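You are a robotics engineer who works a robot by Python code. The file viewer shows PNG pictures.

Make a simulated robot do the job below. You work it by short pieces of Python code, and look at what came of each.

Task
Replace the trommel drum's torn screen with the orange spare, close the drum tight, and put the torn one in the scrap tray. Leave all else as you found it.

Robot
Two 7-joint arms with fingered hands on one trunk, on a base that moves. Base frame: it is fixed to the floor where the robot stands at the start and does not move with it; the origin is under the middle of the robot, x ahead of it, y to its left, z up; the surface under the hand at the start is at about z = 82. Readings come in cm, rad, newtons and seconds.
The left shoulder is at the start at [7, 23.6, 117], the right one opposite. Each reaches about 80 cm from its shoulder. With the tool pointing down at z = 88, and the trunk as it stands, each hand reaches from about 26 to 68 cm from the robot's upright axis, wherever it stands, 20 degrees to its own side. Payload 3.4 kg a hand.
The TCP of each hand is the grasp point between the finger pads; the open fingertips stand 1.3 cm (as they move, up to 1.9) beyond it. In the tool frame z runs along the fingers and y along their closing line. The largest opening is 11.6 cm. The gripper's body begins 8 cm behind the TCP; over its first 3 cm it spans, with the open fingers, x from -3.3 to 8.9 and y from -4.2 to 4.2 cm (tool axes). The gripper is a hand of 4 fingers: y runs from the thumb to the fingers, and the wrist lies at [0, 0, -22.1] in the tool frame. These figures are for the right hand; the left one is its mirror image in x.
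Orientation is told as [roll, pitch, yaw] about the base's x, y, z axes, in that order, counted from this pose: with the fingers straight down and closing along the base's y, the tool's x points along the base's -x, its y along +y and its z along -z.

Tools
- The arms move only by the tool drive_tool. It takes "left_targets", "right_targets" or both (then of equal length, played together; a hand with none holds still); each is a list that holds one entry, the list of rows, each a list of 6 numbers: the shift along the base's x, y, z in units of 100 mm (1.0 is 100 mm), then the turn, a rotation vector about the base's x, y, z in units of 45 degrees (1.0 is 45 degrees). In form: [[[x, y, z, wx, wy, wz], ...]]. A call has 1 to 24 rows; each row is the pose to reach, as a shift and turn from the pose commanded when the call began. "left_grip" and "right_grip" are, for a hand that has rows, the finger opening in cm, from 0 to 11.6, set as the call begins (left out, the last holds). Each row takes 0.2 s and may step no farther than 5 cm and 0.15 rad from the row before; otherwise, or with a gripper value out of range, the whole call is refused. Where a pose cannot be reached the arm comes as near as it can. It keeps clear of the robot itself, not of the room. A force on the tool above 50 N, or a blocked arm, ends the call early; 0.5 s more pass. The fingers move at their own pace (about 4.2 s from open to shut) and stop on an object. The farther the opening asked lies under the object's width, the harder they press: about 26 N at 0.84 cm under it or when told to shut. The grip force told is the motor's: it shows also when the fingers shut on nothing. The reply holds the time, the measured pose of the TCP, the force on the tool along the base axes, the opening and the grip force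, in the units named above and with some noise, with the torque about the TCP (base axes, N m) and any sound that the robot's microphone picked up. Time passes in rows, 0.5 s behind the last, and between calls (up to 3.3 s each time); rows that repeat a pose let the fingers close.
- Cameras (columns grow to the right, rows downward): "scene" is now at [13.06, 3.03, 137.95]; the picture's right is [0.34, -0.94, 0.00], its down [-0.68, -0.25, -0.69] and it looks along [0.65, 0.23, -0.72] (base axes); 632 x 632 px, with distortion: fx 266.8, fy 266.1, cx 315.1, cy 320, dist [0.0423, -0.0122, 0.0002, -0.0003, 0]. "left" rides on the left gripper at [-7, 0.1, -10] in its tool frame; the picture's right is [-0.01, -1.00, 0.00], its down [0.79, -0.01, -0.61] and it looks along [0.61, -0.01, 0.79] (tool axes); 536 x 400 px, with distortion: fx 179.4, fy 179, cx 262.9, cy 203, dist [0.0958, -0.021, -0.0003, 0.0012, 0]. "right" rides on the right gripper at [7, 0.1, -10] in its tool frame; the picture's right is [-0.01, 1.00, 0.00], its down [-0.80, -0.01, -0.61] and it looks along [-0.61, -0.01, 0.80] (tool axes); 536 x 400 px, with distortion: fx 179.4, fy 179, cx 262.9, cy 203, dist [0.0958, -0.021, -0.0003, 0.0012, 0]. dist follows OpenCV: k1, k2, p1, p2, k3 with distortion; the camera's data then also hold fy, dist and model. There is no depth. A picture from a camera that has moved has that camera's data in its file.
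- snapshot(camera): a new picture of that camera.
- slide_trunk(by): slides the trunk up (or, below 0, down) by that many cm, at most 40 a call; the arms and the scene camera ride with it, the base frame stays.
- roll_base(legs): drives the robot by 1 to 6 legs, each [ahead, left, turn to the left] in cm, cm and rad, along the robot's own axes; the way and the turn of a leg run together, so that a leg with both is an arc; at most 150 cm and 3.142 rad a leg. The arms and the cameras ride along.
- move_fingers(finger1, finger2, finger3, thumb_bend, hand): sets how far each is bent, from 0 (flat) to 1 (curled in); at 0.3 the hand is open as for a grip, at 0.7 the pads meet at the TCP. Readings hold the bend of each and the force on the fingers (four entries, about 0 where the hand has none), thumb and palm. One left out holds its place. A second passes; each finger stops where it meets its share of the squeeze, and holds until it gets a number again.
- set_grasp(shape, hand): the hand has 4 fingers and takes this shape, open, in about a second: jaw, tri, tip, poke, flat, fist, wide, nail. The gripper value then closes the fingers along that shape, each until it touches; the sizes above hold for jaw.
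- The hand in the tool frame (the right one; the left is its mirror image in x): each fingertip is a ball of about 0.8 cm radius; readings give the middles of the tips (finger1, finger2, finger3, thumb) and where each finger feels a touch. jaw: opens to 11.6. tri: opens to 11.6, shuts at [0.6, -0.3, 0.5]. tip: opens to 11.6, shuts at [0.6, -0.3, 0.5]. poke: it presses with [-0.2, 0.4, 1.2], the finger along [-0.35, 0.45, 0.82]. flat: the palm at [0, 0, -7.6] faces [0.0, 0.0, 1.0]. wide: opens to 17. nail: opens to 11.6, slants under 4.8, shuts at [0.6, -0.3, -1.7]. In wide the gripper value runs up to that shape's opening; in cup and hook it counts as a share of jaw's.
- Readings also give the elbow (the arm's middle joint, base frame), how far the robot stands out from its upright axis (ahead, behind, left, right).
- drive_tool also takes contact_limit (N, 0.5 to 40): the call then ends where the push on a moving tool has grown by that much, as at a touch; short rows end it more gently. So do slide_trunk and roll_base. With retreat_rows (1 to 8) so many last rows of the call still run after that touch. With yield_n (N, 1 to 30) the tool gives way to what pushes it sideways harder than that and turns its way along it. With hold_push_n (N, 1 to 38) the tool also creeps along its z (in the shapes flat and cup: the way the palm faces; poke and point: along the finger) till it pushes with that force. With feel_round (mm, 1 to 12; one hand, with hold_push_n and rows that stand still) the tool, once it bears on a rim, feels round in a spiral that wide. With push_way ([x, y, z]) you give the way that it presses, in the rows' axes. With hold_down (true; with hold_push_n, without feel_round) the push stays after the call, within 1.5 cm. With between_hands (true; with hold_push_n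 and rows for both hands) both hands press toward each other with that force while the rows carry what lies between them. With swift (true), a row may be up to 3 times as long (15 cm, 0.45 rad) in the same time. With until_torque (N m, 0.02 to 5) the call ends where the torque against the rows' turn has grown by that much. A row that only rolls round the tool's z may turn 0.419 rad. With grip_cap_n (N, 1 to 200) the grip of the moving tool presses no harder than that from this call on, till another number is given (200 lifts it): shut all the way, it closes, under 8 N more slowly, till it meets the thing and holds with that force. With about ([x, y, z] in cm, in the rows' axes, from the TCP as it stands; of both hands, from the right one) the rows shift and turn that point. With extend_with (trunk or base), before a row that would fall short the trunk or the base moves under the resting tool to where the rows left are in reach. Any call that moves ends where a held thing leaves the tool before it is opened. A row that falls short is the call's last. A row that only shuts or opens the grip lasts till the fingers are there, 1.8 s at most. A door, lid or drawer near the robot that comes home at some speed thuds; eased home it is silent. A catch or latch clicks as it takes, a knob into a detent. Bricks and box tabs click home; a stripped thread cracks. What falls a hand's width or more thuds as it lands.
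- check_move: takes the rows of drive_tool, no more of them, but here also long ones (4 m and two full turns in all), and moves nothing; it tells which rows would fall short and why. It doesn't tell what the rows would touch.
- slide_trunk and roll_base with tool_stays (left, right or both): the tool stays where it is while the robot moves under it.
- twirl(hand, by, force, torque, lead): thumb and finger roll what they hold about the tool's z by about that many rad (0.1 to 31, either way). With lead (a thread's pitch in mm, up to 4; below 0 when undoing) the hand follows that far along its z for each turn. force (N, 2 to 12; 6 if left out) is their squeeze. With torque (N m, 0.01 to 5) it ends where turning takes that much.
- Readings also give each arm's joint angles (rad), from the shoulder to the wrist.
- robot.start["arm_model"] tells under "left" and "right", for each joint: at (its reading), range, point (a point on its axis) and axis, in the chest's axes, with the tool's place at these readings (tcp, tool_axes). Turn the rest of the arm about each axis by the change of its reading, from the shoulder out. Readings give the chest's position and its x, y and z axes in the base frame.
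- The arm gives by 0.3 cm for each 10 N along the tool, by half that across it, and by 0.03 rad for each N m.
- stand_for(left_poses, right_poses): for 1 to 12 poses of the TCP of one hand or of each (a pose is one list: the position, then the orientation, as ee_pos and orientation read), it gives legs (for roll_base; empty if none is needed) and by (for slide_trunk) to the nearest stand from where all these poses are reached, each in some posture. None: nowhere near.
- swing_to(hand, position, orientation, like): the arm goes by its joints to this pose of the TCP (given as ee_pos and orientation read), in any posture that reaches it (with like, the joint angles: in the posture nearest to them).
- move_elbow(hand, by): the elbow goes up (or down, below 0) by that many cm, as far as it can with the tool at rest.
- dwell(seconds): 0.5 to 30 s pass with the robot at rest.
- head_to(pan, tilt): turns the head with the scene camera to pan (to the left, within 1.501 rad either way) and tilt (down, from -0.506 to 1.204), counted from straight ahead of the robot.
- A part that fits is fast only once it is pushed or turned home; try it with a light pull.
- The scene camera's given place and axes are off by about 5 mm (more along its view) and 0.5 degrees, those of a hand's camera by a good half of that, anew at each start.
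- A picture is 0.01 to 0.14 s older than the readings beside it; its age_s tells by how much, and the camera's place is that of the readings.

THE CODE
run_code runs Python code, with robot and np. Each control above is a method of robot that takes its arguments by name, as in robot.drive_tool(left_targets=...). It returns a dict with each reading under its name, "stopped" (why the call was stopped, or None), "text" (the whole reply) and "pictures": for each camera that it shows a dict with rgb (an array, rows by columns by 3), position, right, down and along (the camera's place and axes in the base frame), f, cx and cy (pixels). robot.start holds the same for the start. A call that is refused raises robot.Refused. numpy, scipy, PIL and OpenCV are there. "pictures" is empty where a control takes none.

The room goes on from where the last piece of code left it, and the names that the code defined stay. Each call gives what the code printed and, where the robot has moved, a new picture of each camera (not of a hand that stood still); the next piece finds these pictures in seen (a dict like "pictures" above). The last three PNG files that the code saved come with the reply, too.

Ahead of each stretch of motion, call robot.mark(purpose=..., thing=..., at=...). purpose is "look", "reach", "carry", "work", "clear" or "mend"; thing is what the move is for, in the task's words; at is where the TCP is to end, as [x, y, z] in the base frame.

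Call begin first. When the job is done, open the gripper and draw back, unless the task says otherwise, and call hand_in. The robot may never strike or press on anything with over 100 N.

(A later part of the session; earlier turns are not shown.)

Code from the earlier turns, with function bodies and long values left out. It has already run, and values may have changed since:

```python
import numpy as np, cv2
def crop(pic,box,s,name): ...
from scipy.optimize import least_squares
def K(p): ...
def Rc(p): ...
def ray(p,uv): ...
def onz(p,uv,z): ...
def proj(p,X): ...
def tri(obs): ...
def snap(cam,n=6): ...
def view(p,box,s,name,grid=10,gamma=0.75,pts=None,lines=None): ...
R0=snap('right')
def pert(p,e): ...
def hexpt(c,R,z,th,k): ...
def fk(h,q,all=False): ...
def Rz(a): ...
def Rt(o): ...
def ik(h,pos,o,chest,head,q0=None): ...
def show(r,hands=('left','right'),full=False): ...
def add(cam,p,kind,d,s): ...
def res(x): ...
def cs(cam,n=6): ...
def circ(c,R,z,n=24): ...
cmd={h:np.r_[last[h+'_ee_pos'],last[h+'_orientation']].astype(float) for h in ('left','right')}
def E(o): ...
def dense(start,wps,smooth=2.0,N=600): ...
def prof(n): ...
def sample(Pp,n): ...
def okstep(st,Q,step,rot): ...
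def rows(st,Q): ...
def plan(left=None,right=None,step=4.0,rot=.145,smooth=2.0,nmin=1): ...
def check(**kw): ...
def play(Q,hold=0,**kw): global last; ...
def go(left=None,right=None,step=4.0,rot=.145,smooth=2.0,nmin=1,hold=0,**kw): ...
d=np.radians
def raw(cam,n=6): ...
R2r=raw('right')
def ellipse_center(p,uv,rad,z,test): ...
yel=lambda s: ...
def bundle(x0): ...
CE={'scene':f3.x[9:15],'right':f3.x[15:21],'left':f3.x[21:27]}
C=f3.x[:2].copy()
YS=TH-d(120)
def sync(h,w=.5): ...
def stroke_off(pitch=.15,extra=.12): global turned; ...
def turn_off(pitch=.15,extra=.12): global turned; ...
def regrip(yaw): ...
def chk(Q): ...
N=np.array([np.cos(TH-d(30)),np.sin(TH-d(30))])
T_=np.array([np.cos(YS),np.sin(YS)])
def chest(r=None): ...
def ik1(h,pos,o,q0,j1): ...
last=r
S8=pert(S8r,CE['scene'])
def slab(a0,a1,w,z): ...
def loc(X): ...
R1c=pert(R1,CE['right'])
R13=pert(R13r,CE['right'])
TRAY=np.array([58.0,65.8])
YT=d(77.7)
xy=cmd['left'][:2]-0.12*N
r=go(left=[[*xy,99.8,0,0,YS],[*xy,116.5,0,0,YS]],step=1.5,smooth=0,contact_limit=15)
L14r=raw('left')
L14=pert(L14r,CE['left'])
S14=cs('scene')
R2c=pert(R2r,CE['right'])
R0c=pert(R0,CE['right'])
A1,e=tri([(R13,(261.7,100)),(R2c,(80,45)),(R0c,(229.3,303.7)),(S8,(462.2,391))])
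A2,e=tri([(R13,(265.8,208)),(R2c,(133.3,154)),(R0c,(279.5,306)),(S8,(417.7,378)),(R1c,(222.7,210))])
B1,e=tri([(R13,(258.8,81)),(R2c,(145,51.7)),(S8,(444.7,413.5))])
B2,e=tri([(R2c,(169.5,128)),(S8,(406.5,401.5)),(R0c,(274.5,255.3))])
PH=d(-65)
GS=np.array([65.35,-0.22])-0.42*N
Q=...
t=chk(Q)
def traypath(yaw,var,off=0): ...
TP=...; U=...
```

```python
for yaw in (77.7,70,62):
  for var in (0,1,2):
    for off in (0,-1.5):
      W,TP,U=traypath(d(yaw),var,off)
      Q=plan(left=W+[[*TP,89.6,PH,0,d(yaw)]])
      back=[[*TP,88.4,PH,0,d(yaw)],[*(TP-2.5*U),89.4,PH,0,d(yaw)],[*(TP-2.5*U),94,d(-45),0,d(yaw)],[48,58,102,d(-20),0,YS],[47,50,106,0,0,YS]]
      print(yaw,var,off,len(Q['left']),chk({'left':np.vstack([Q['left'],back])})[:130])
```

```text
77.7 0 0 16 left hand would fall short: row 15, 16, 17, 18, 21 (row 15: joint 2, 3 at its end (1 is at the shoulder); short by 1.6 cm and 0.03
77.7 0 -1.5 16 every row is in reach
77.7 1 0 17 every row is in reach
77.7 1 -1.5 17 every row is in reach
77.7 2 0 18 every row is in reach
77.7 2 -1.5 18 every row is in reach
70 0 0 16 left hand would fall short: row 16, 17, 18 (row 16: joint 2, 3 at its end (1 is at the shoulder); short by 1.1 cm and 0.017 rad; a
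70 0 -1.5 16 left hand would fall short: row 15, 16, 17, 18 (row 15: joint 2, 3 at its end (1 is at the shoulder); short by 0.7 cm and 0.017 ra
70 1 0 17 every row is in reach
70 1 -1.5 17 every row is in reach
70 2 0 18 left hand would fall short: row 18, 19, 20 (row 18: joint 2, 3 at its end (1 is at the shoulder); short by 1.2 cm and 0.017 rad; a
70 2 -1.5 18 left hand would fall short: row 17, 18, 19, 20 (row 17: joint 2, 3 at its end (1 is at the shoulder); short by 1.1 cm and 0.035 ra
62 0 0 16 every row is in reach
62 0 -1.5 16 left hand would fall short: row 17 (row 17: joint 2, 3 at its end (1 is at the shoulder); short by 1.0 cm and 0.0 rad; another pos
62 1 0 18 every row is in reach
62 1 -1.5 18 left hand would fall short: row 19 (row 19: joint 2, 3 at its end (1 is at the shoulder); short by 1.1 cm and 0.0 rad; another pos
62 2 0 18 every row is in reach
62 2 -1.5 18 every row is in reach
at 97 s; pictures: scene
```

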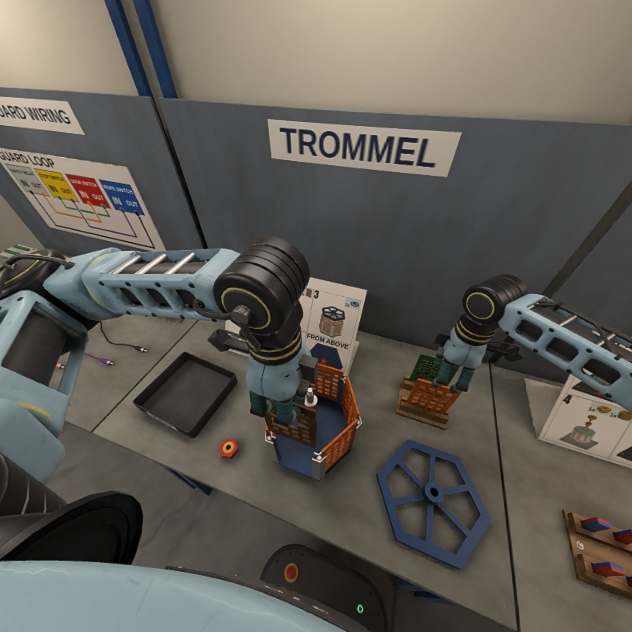

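```python
W,TP,U=traypath(YT,1,-0.8)
Q=plan(left=W+[[*TP,89.6,PH,0,YT]],right=[[*GS,100.5,0,0,YS],[*GS,97.3,0,0,YS]])
V=np.array([-U[1],U[0]])
for q in Q['left'][8:]: tp=q[:3]+14.55*Rt(q[3:])[:,2];print(q,(tp[:2]-TRAY)@U,(tp[:2]-TRAY)@V,tp[2])
t=chk(Q);print(t)
if 'every row' in t:
    r=play(Q,right_grip=3.2);show(r,full=True);print(r['chest position'])
S15=cs('scene');view(S15,(110,320,260,460),6,'a.png')
R15=cs('right');view(R15,(170,60,360,270),5,'b.png')
```

```text
[ 56.155  52.688 108.537  -0.52    0.      1.371] 8.213847577509137 -13.098175563979344 95.9068114586991
[ 56.787  54.436 106.087  -0.647   0.      1.358] 10.002151800962732 -11.344940167197118 94.47403585244442
[ 56.651  56.083 103.179  -0.775   0.      1.356] 10.927776764841807 -9.780659783979731 92.77923041881597
[ 56.38   57.714 100.192  -0.902   0.      1.356] 11.559889154567172 -8.245040377249506 91.17577943197712
[56.031 59.418 97.252 -1.024  0.     1.356] 11.861535354017835 -6.655111314228362 89.68299864217758
[55.084 61.682 94.686 -1.093  0.     1.356] 10.94715122263604 -4.644422613841173 87.99204807966554
[53.696 64.325 92.379 -1.119  0.     1.356] 9.19899992566314 -2.358363224282165 86.02558581176146
[52.975 65.679 90.606 -1.13   0.     1.356] 8.277831277703093 -1.188290856080979 84.40453510532785
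[52.724 66.15  89.6   -1.134  0.     1.356] 7.95720261040324 -0.78163645954821 83.45090429167283
every row is in reach
t 102.8 stopped: None
left pos [52.51, 66.09, 89.71] ori [-1.135, 0.001, 1.356] F [-0.7, 0.6, -0.8] T [0.0, 0.0, -0.02] gap 0.0 grip 26.2 ff [25.1, 26.4, 26.5, 0.0, 24.6, 0.0]
   q [1.127, 1.496, -2.58, 1.557, -1.585, -1.016, -0.019] elbow [28.63, 68.61, 129.0] tips [[-1.84, 0.75, 0.41], [1.89, 0.71, 0.34], [2.02, -0.51, 0.48], [-1.88, -0.68, 0.41]]
right pos [65.79, -0.27, 97.34] ori [0.004, 0.001, 1.439] F [-0.3, -0.4, -0.4] T [-0.01, -0.01, -0.01] gap 3.28 grip 0.1 ff [0.1, 0.0, 0.1, 0.0, 0.0, 0.0]
   q [1.271, 0.436, -1.531, 1.227, 1.344, -1.398, -2.332] elbow [40.83, -16.89, 125.72] tips [[1.87, 2.39, 0.56], [-1.96, 2.43, 0.56], [-1.9, -2.38, 0.42], [1.9, -2.41, 0.4]]
   left_touch : [[-1.81, 0.27, 0.38], [1.84, 0.19, 0.4], [1.91, -0.16, 0.55], [-2.0, -0.19, 0.35]]
   left joints allow a turn about the tool's z of : [2.967, -2.967]
   right joints allow a turn about the tool's z of : [5.411, -0.524]
[13.32, 19.68, 133.02]
at 103 s; pictures: scene, right, left, a.png, b.png
```

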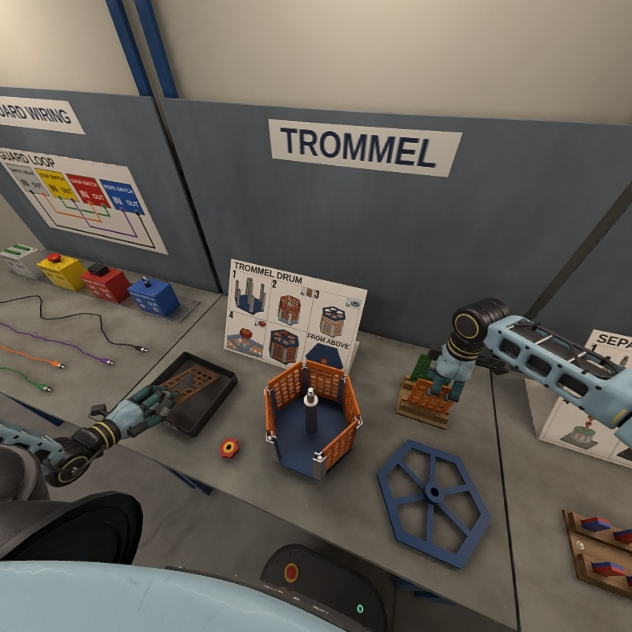

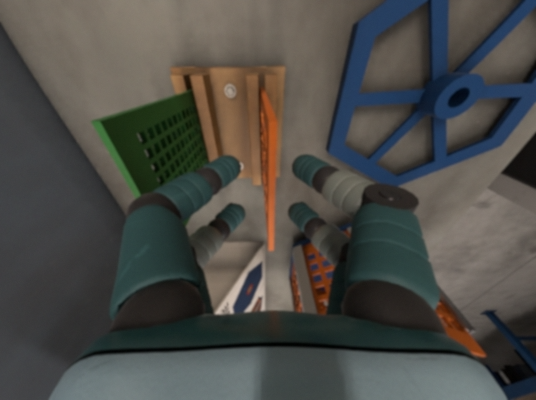

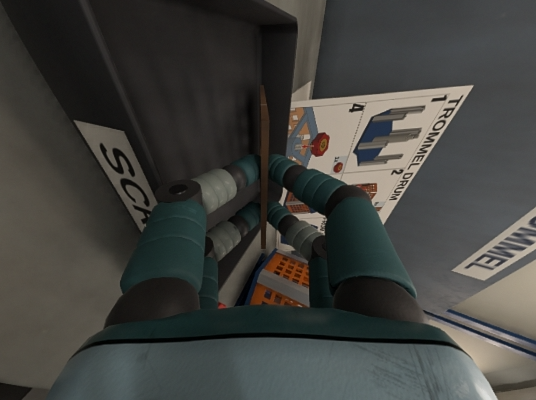

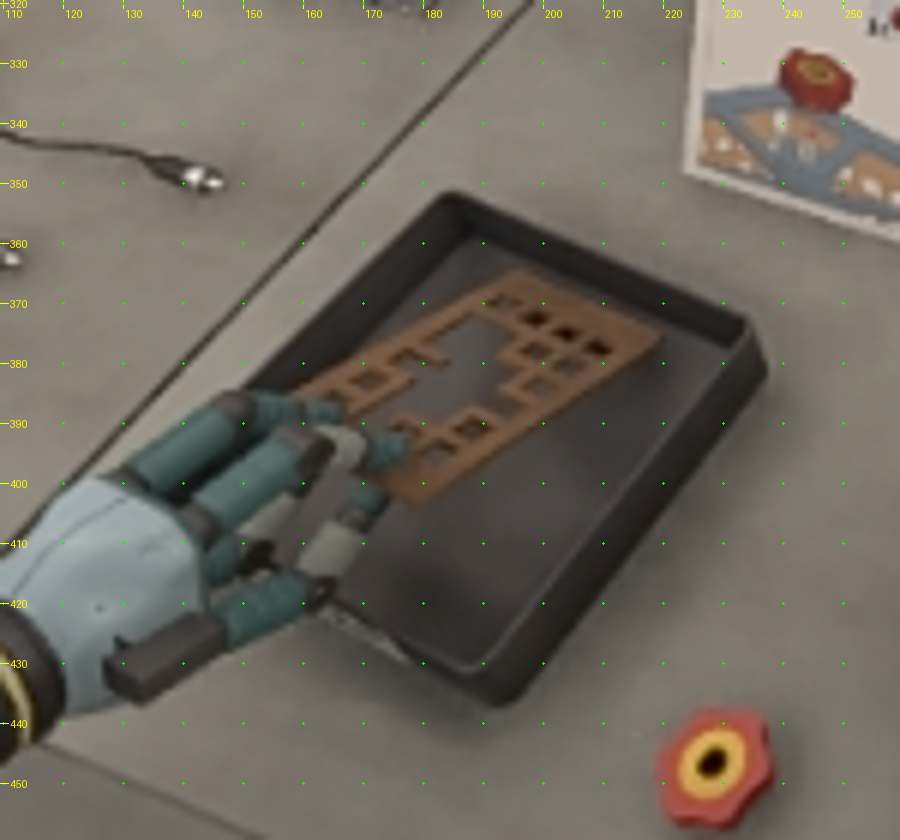

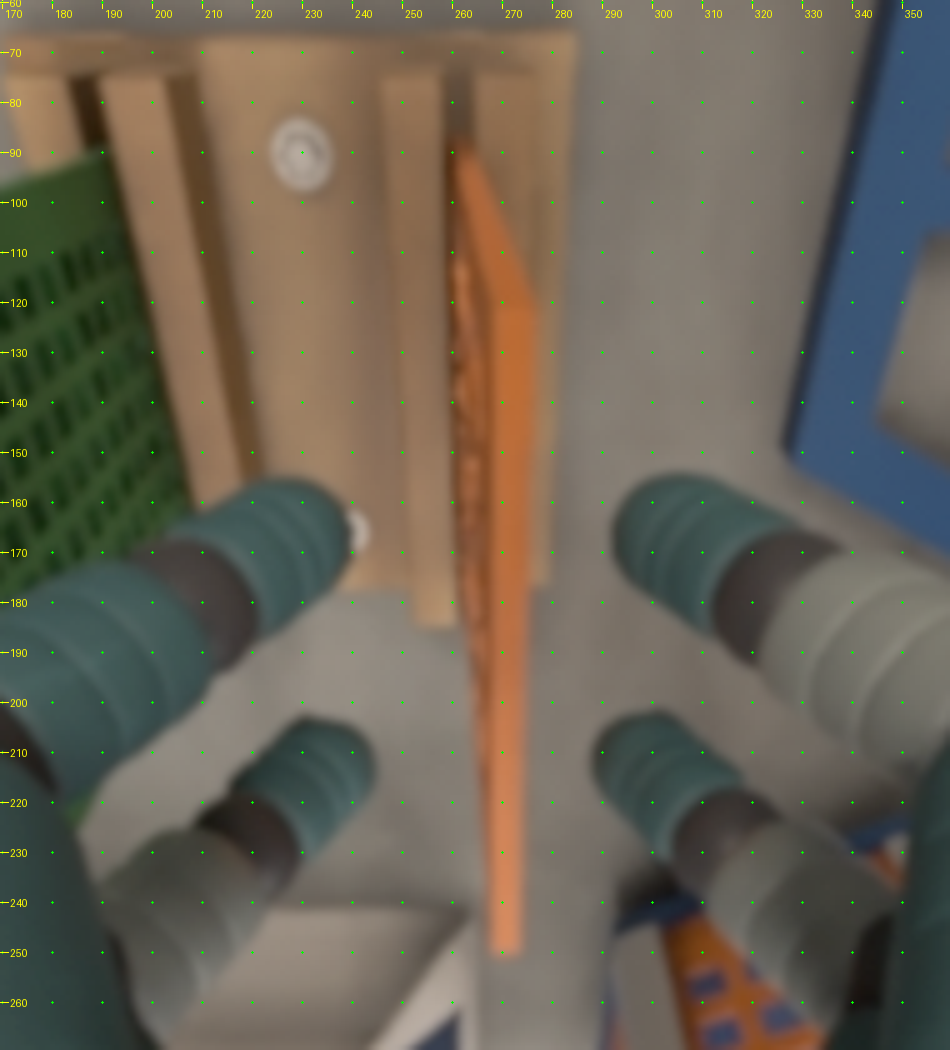

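```python
Q=plan(left=[[*TP,88.35,PH,0,YT]],step=.4);print(chk(Q))
r=play(Q,contact_limit=2.5);show(r,['left'],True)
robot.mark(purpose='clear',thing='torn screen',at=[*(TP-2.8*U),89.3])
z=cmd['left'][2]
Q=plan(left=[[*(TP-2.8*U),z+.7,PH,0,YT]],right=[cmd['right']],step=.7)
Q={h:np.vstack([[cmd[h]]*4,q]) for h,q in Q.items()}
print(chk(Q))
r=play(Q,left_grip=2.0,right_grip=0,grip_cap_n=26);show(r,full=True)
S15=cs('scene');view(S15,(110,320,260,460),6,'a.png')
R15=cs('right');view(R15,(200,60,330,270),5,'b.png')
```

```text
every row is in reach
t 104.0 stopped: stopped in row 4 (left hand): the force on the tool changed by as much as was asked; the commanded pose now lies on the row's line, as far along as the tool got
left pos [52.66, 66.19, 89.25] ori [-1.129, 0.003, 1.358] F [0.2, -0.2, 2.5] T [-0.02, 0.16, 0.02] gap 0.0 grip 26.2 ff [23.3, 29.6, 27.5, 0.1, 22.8, 0.0]
   q [1.073, 1.489, -2.527, 1.545, -1.585, -1.012, -0.012] elbow [28.73, 68.58, 128.92] tips [[-1.84, 0.75, 0.41], [1.89, 0.71, 0.34], [2.02, -0.51, 0.48], [-1.88, -0.68, 0.41]]
   left_touch : [[-1.97, 0.26, 0.41], [1.86, 0.32, 0.39], [1.93, -0.15, 0.54], [-1.87, -0.13, 0.46]]
   left joints allow a turn about the tool's z of : [2.967, -2.967]
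   stopped in row 4 (left hand) : the force on the tool changed by as much as was asked; the commanded pose now lies on the row's line, as far along as the tool got
every row is in reach
t 108.0 stopped: None
left pos [49.92, 66.78, 90.05] ori [-1.14, -0.001, 1.353] F [0.3, 1.1, -0.2] T [-0.04, 0.01, 0.01] gap 2.18 grip 0.0 ff [0.0, 0.1, 0.0, 0.1, 0.0, 0.0]
   q [1.044, 1.539, -2.538, 1.573, -1.628, -1.065, -0.016] elbow [27.53, 68.9, 129.54] tips [[-1.9, 1.79, 0.38], [1.79, 2.18, 0.43], [1.89, -1.78, 0.5], [-1.9, -1.82, 0.41]]
right pos [65.8, -0.25, 97.39] ori [0.004, 0.003, 1.439] F [-0.4, -1.2, 0.6] T [-0.03, 0.0, 0.03] gap 0.4 grip 26.2 ff [23.1, 22.8, 22.8, 0.0, 22.8, 0.0]
   q [1.274, 0.436, -1.531, 1.227, 1.346, -1.401, -2.332] elbow [40.49, -16.78, 125.4] tips [[1.93, 0.51, 0.43], [-1.92, 0.52, 0.43], [-1.9, -0.78, 0.35], [1.9, -0.76, 0.31]]
   right_touch : [[1.84, 0.01, 0.4], [-1.94, 0.01, 0.4], [-1.87, -0.37, 0.35], [1.76, -0.4, 0.3]]
   left joints allow a turn about the tool's z of : [2.967, -2.967]
   right joints allow a turn about the tool's z of : [5.411, -0.524]
at 108 s; pictures: scene, right, left, a.png, b.png
```

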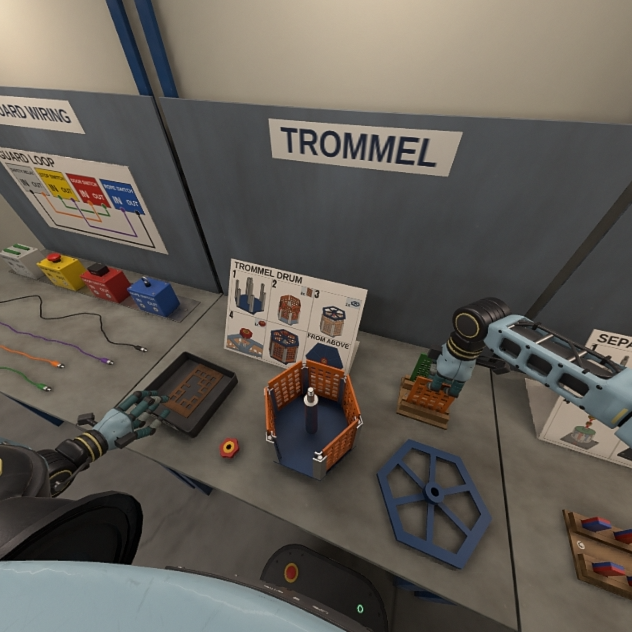

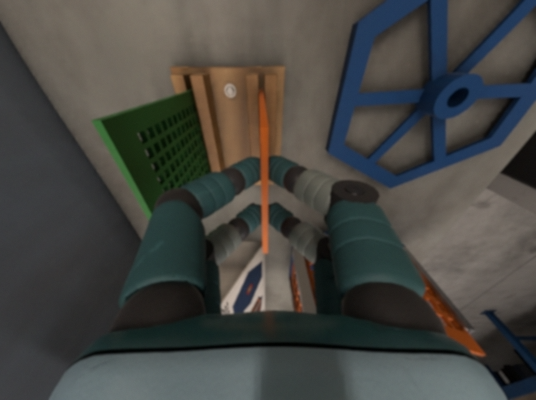

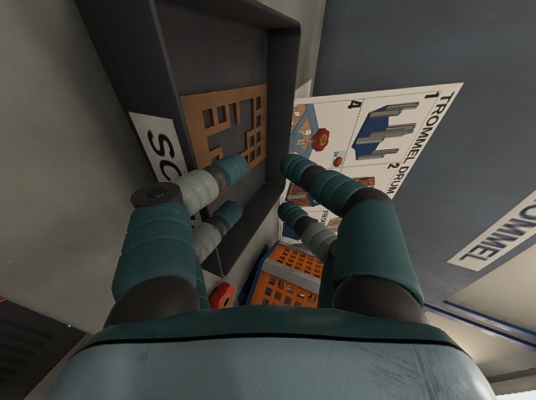

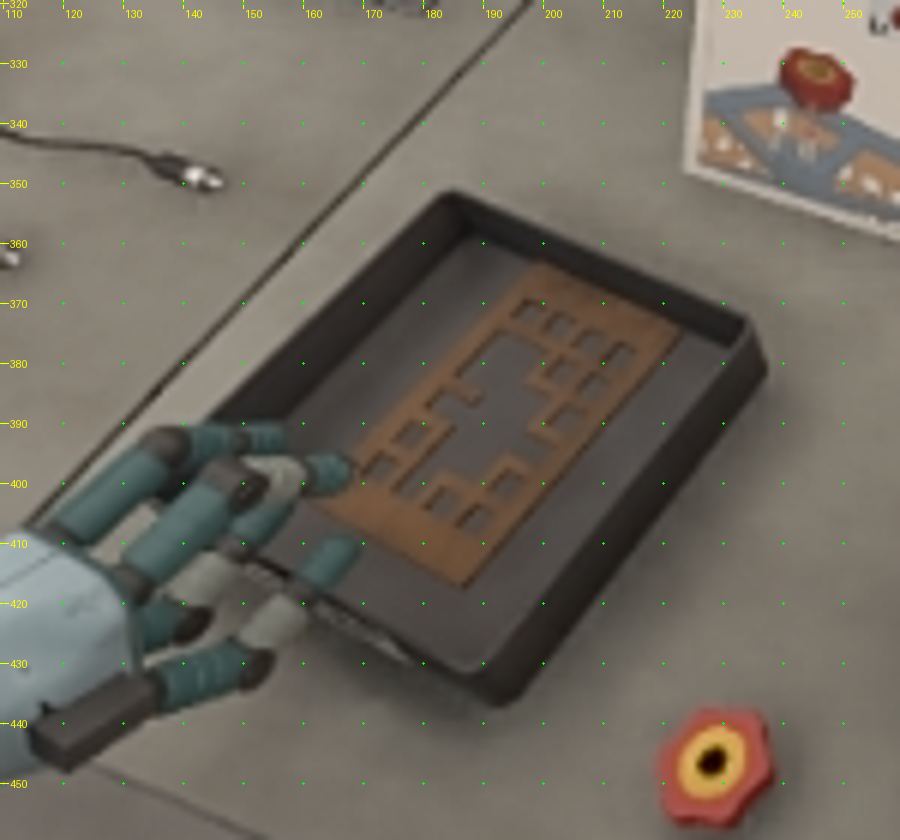

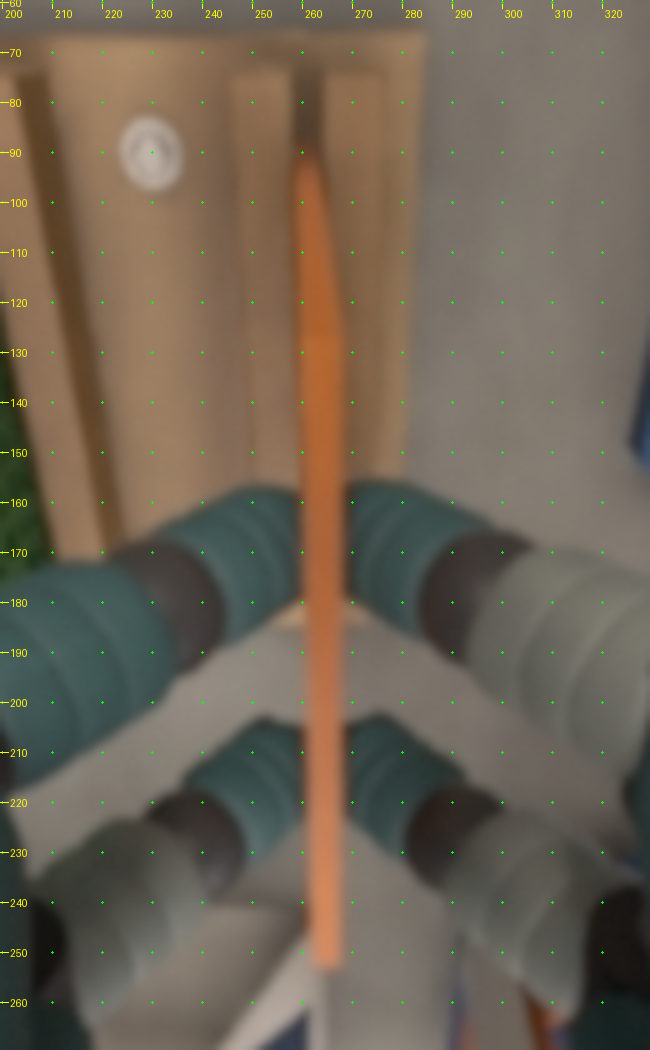

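```python
SL=C+9.49*N
robot.mark(purpose='carry',thing='orange spare screen',at=[*SL,99.3])
r=go(right=[[*GS,102,0,0,YS]],step=1.5,contact_limit=10);show(r,['right'])
if not r['stopped']:
    lp=cmd['left'][:2]
    tg=SL+0.17*N
    Q=plan(left=[[*lp,95,d(-45),0,YT],[49,58,100.5,d(-15),0,d(90)],[47.5,49,101,0,0,d(105)]],right=[[64,2,107,0,0,YS],[56,9,116.5,0,0,YS],[45,22,117,0,0,YS],[*tg,116.7,0,0,YS],[*tg,114.2,0,0,YS]],smooth=1.2)
    t=chk(Q);print(t);print(np.c_[Q['right'][:,:3],np.linalg.norm(Q['right'][:,:2]-C,axis=1),np.linalg.norm(Q['right'][:,:2]-Q['left'][:,:2],axis=1)])
```

```text
t 110.5 stopped: None
right pos [65.6, -0.18, 102.1] ori [0.004, 0.001, 1.439] F [0.7, 0.2, -0.9] T [-0.01, 0.01, 0.03] gap 0.39 grip 26.0 ff [23.8, 22.7, 22.9, 0.1, 23.5, 0.0]
   right_touch : [[1.84, -0.01, 0.39], [-1.83, 0.04, 0.39], [-1.92, -0.4, 0.39], [1.83, -0.46, 0.27]]
   right joints allow a turn about the tool's z of : [5.411, -0.698]
every row is in reach
[[ 65.192   0.465 103.625  29.789  68.003]
 [ 63.939   1.983 106.793  27.917  66.249]
 [ 61.976   3.771 109.403  25.573  64.105]
 [ 59.872   5.612 111.903  23.209  61.599]
 [ 57.767   7.454 114.401  20.95   58.086]
 [ 55.591   9.524 116.366  18.603  54.209]
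 [ 53.19   12.321 116.628  15.753  49.634]
 [ 50.768  15.183 116.738  13.263  45.066]
 [ 48.347  18.045 116.848  11.478  40.567]
 [ 45.964  20.923 116.953  10.716  35.675]
 [ 44.81   24.31  116.904   9.887  29.896]
 [ 44.493  27.949 116.663   9.468  23.797]
 [ 44.387  29.195 115.362   9.641  20.893]
 [ 44.379  29.286 114.2     9.66   19.959]]
at 111 s; pictures: scene, right
```

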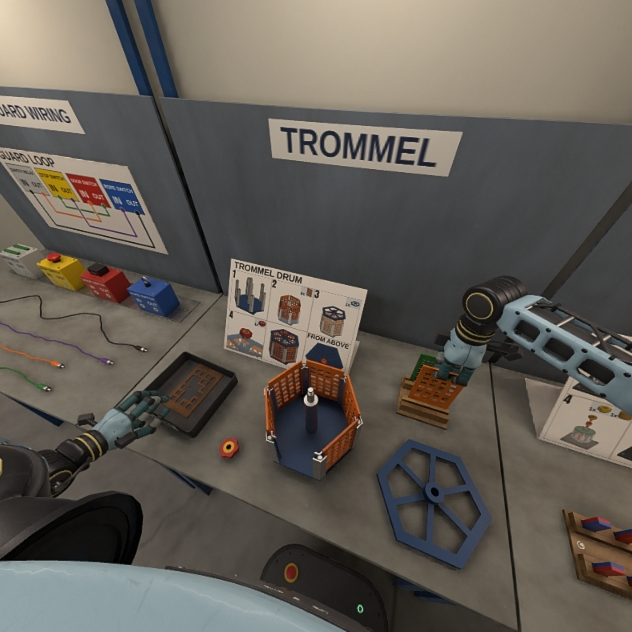

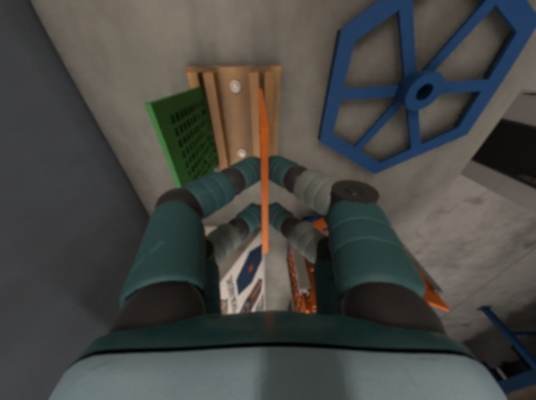

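```python
S16=cs('scene');R16=cs('right');P16=np.r_[last['right_ee_pos'],last['right_orientation']]
tg=SL+0.2*N-0.1*T_
Q=plan(left=[[*lp,95,d(-45),0,YT],[49,58,100.5,d(-15),0,d(90)],[47.5,49,101,0,0,d(105)]],right=[[64,2,107.5,0,0,YS],[56,8.5,116.7,0,0,YS],[45,22,117,0,0,YS],[*tg,116.7,0,0,YS],[*tg,114.0,0,0,YS]],smooth=1.2)
t=chk(Q);print(t)
if 'every row' in t:
    r=play(Q,left_grip=5.2);show(r,full=True);print(r['chest position'])
S17=cs('scene',10);R17=cs('right',10);L17=cs('left',10)
def rect(a,t0,t1,z0,z1): return [[*(C+a*N+t*T_),z] for t,z in [(t0,z0),(t1,z0),(t1,z1),(t0,z1),(t0,z0)]]
view(S17,(255,395,335,475),13,'a.png',grid=5);view(R17,(235,55,295,135),13,'b.png',grid=5);view(L17,(150,230,290,320),8,'c.png')
```

```text
every row is in reach
t 114.1 stopped: None
left pos [47.38, 48.97, 101.04] ori [-0.008, 0.001, 1.825] F [-0.4, 1.4, 0.1] T [0.05, -0.01, -0.06] gap 5.22 grip 0.1 ff [0.1, 0.1, 0.1, 0.0, 0.0, 0.0]
   q [1.471, 1.679, -1.855, 2.391, -1.861, 1.299, 1.133] elbow [26.2, 69.59, 132.3] tips [[-1.92, 3.44, 0.44], [1.97, 3.44, 0.42], [1.97, -3.36, 0.54], [-1.94, -3.37, 0.51]]
right pos [44.29, 29.35, 113.99] ori [0.004, 0.003, 1.439] F [-0.3, 0.1, -0.3] T [0.0, 0.02, 0.02] gap 0.44 grip 26.4 ff [24.1, 22.9, 23.3, 0.1, 23.7, 0.1]
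   q [1.6, -0.147, -1.489, 1.651, 1.607, -1.646, -1.337] elbow [44.25, -1.39, 133.97] tips [[1.93, 0.51, 0.43], [-1.92, 0.52, 0.43], [-1.9, -0.78, 0.35], [1.93, -0.74, 0.34]]
   right_touch : [[1.92, 0.01, 0.38], [-1.95, 0.0, 0.44], [-1.87, -0.47, 0.4], [1.92, -0.43, 0.22]]
   left joints allow a turn about the tool's z of : [4.014, -1.745]
   right joints allow a turn about the tool's z of : [4.363, -1.571]
[13.39, 19.82, 132.91]
at 114 s; pictures: scene, right, left, a.png, b.png, c.png
```

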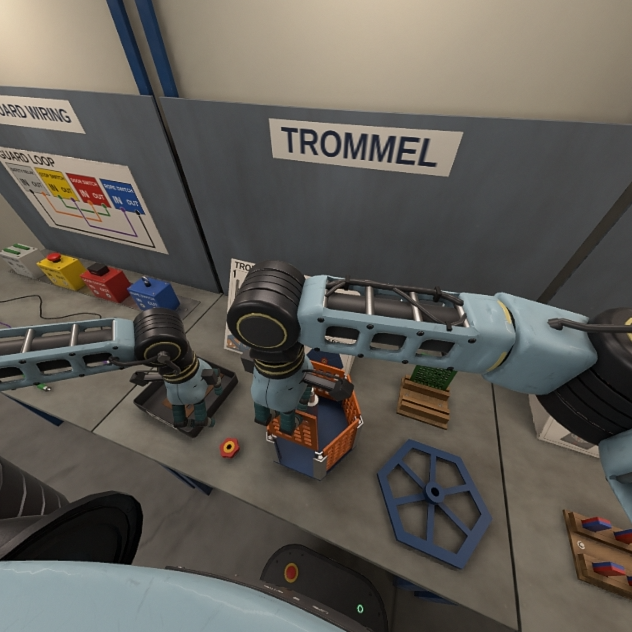

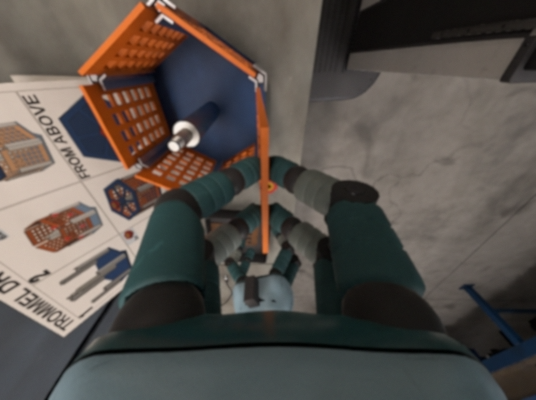

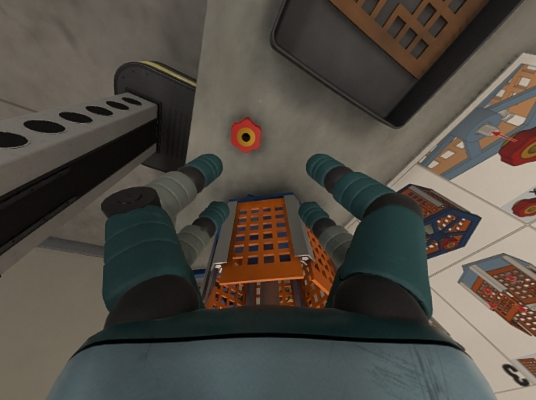

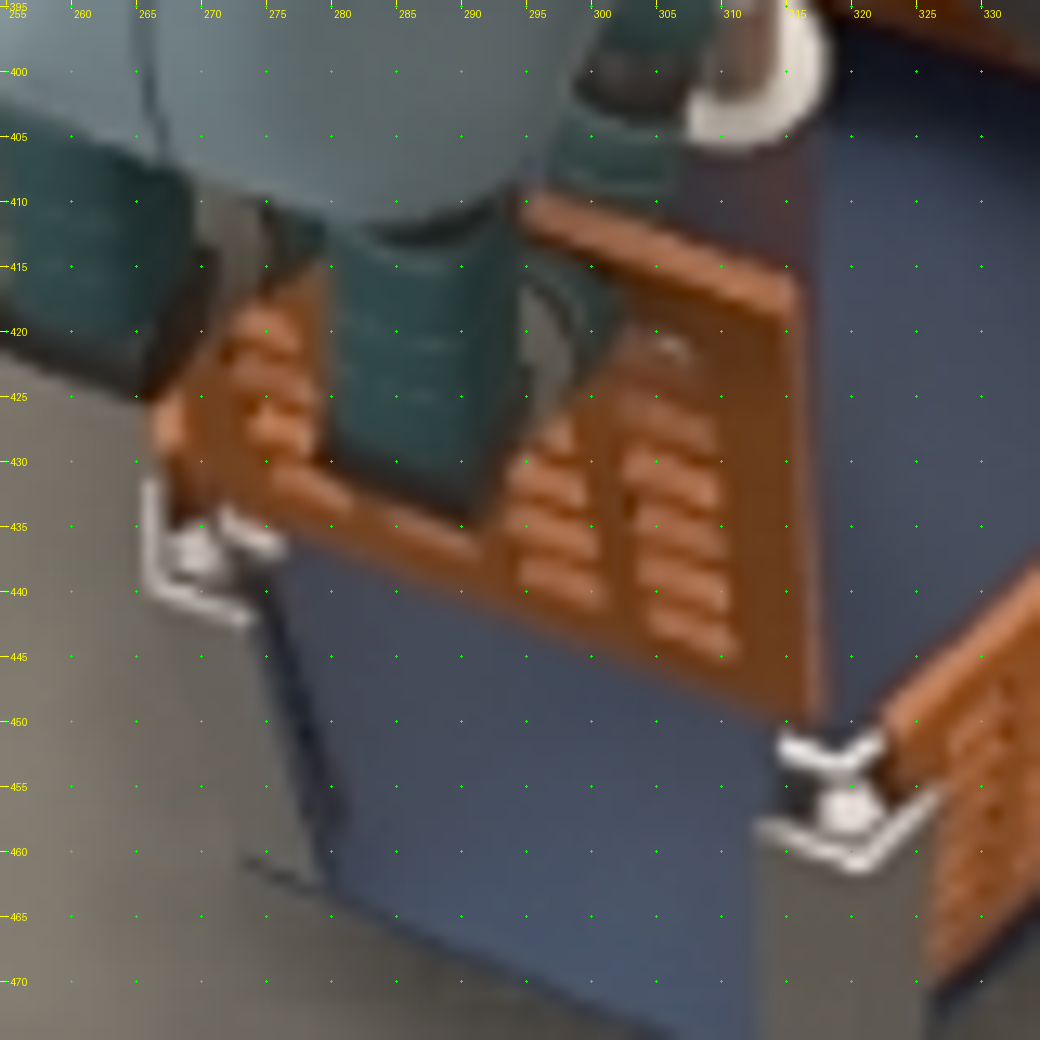

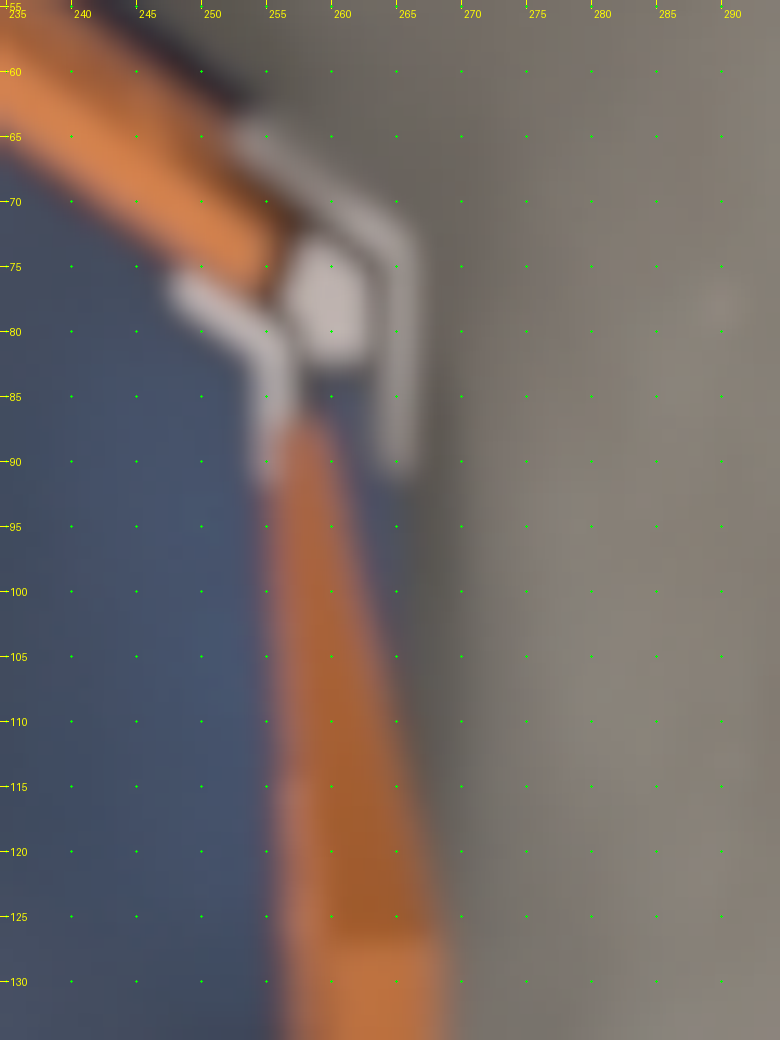

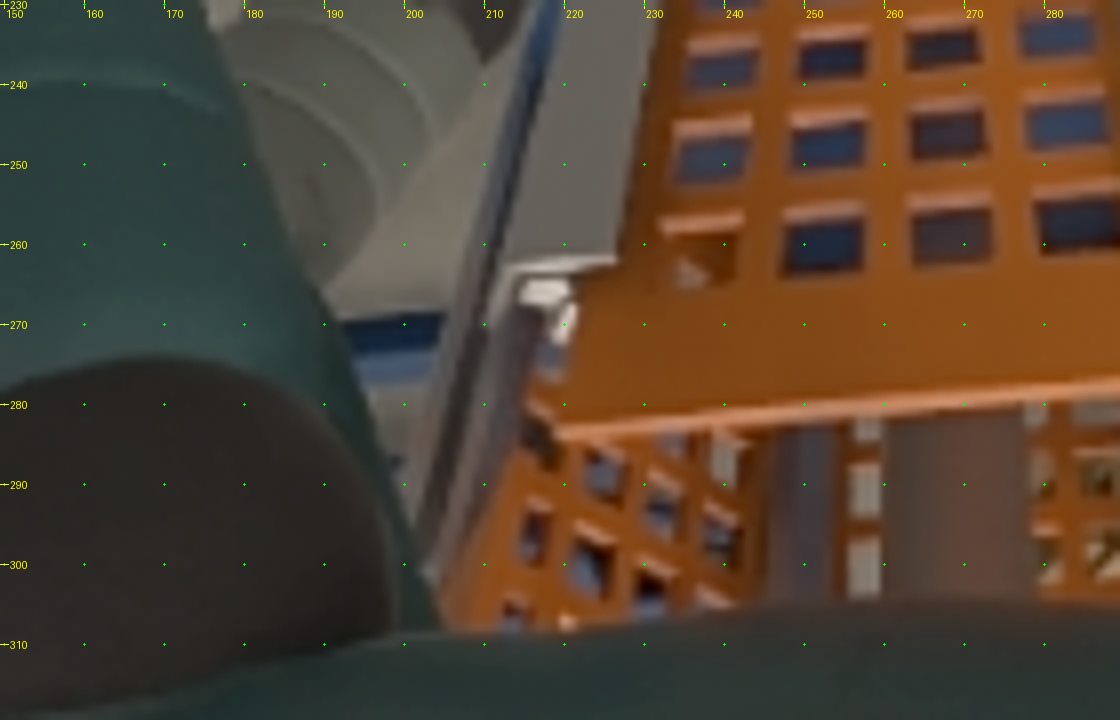

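```python
def W_(n,t,z): return np.array([*(C+n*N+t*T_),z])
def register(p,pairs):
    g=least_squares(lambda e:np.r_[np.concatenate([(proj(pert(p,e),X)[0]-u)/.3 for X,u in pairs]),e/np.array([.1,.1,.1,.002,.002,.002])],np.zeros(6))
    print('reg',g.x,np.round(g.fun[:-6]*.3,2));return pert(p,g.x)
ZP=97.95
Sr=register(S17,[(W_(10.05,-5.8,ZP),(320.6,461.0)),(W_(10.05,5.8,ZP),(266.2,439.7)),(W_(8.94,-5.16,ZP),(319.2,453.2)),(W_(8.94,-4.1,ZP),(314.4,451.6)),(W_(8.94,4.1,ZP),(276.4,436.6)),(W_(10.05,4.1,ZP),(273.8,442.4)),(W_(10.05,-4.1,ZP),(312.7,457.9))])
Rr=register(R17,[(W_(10.05,-5.8,ZP),(265.2,73.3)),(W_(8.94,-5.16,ZP),(255.6,80.7)),(W_(10.05,-4.1,ZP),(264.9,91.2)),(W_(9.49,-4.9,ZP),(260.0,82.7)),(W_(8.94,-4.1,ZP),(255.2,91.4))])
Lr=register(L17,[(W_(9.49,5.3,ZP),(217.3,266.1))])
for n,o in {'bottom right':[(Sr,(317.0,450.3)),(Rr,(257.8,86.7))],'top right':[(Sr,(315.6,417.7)),(Rr,(263.8,126.8))]}.items():
    X,e=tri(o);print(n,loc(X),e)
for z in (99.0,99.3,99.6): print(z,'R bottom',loc(onz(Rr,(257.8,86.7),z)),'S bottom front edge',loc(onz(Sr,(316.7,451.2),z)),loc(onz(Sr,(277,435.7),z)))
for z in (114.6,114.8,115): print(z,loc(onz(Rr,(263.8,126.8),z)),loc(onz(Rr,(264.8,253),z)))
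print('tcp',loc(last['right_ee_pos']),loc(cmd['right'][:3]))
view(S16,(400,350,480,420),13,'a.png',grid=5);view(L17,(195,255,240,312),18,'c.png',grid=5)
```

```text
reg [-0.    -0.06   0.051  0.002  0.     0.   ] [ 0.06 -0.2   0.1  -0.32  0.22  0.46 -0.09  0.06 -0.03  0.36  0.12 -0.04
 -0.37 -0.42]
reg [ 0.069  0.152  0.089 -0.002  0.001  0.   ] [-0.39 -0.21 -0.23 -0.29  0.03  0.13  0.13  0.42  0.56  0.13]
reg [-0.242  0.223 -0.14  -0.002 -0.003  0.   ] [-0.27  0.24]
bottom right [  9.254  -4.763 100.27 ] [array([0., 0.]), array([0. , 0.1])]
top right [  9.806  -4.643 115.328] [array([-0.,  0.]), array([ 0., -0.])]
99.0 R bottom [ 9.226 -4.659 99.   ] S bottom front edge [ 9.029 -4.621 99.   ] [ 9.001  3.817 99.   ]
99.3 R bottom [ 9.233 -4.685 99.3  ] S bottom front edge [ 9.122 -4.653 99.3  ] [ 9.094  3.739 99.3  ]
99.6 R bottom [ 9.239 -4.712 99.6  ] S bottom front edge [ 9.215 -4.684 99.6  ] [ 9.187  3.661 99.6  ]
114.6 [  9.808  -4.453 114.6  ] [  9.753   5.462 114.6  ]
114.8 [  9.808  -4.504 114.8  ] [  9.753   5.199 114.8  ]
115 [  9.807  -4.556 115.   ] [  9.754   4.936 115.   ]
tcp [  9.757   0.052 113.99 ] [  9.69  -0.1  114.  ]
at 114 s; pictures: a.png, c.png
```

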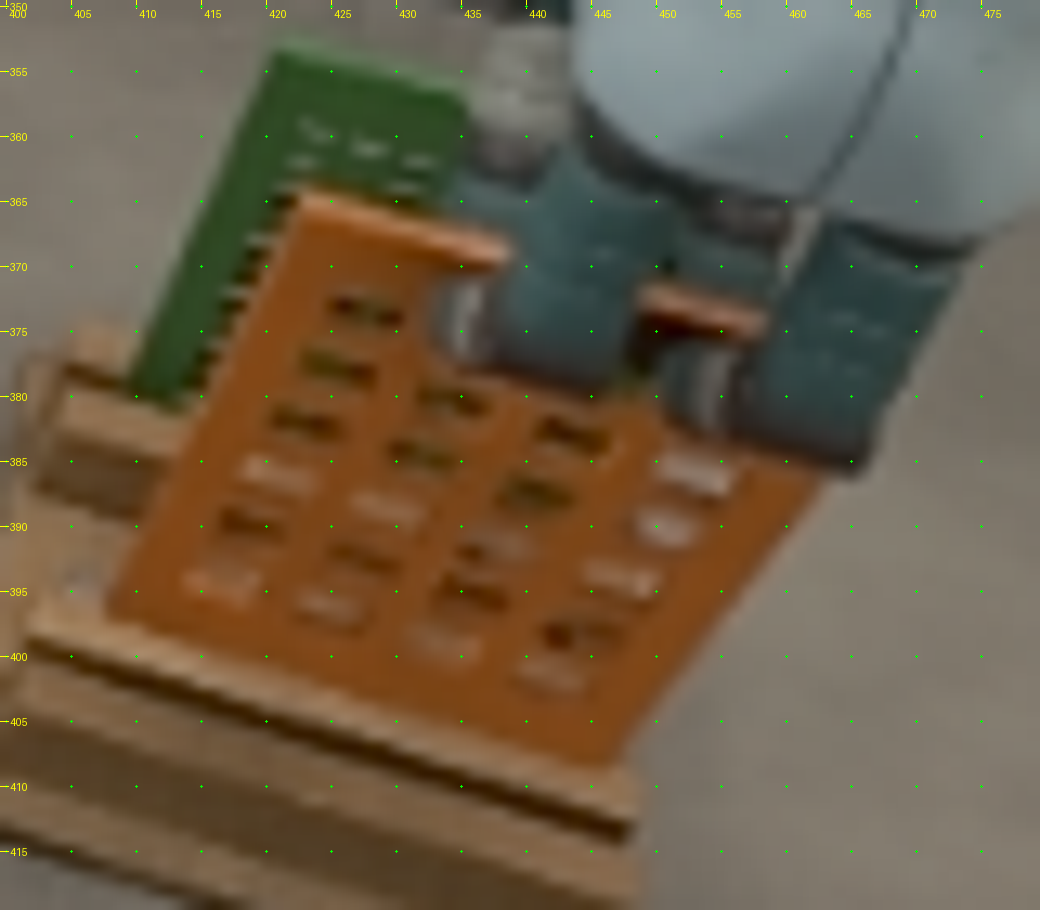

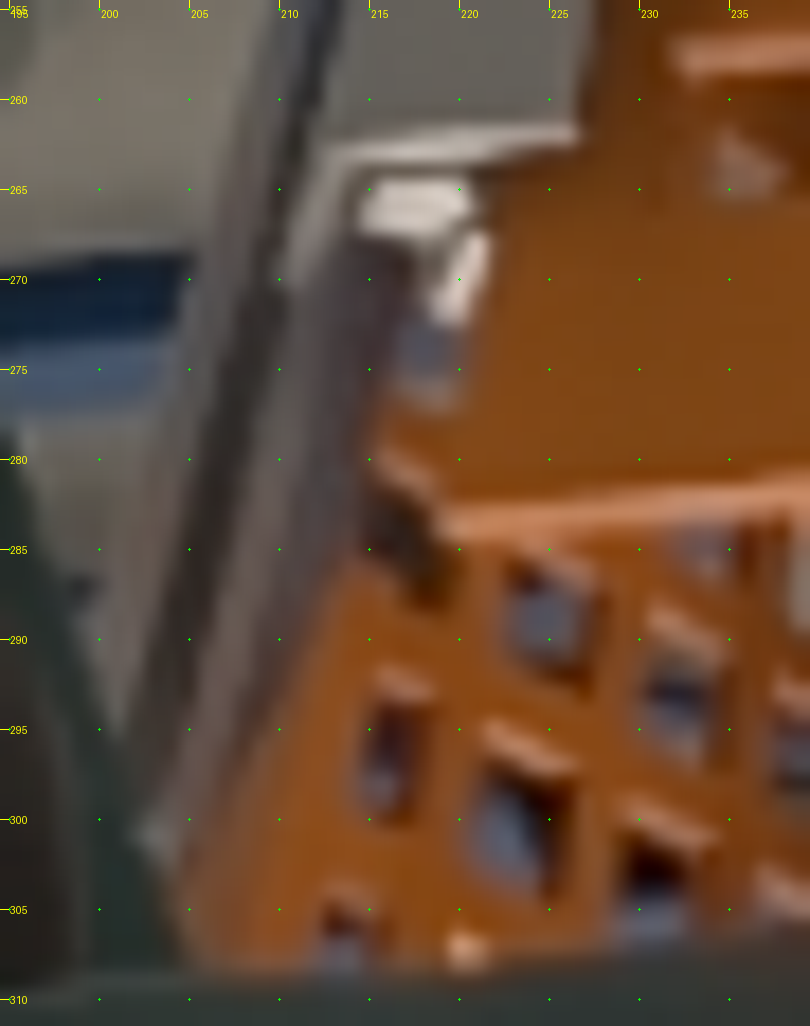

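```python
print(loc(onz(Lr,(213.5,286),100.1)))
p=cmd['right'].copy();p[:2]+=-0.255*N-0.08*T_;p[2]=112.35;p[3]=.035;p[4]=-.006;p[5]+=.004
r=go(right=[p],step=.7,hold=1);show(r,['right'])
S18=cs('scene',10);R18=cs('right',10);L18=cs('left',10)
view(S18,(255,395,335,475),13,'a.png',grid=5);view(R18,(235,55,295,135),13,'b.png',grid=5);view(L18,(195,255,240,312),18,'c.png',grid=5)
```

```text
[  9.318   4.75  100.1  ]
t 115.6 stopped: None
right pos [44.57, 29.1, 112.37] ori [0.037, -0.002, 1.437] F [0.9, 0.8, -0.7] T [0.01, -0.01, 0.0] gap 0.44 grip 26.0 ff [24.8, 23.1, 23.5, 0.0, 24.3, 0.1]
   right_touch : [[1.88, -0.02, 0.4], [-1.92, -0.05, 0.43], [-1.96, -0.46, 0.38], [1.93, -0.41, 0.34]]
   right joints allow a turn about the tool's z of : [4.363, -1.571]
at 116 s; pictures: scene, right, a.png, b.png, c.png
```

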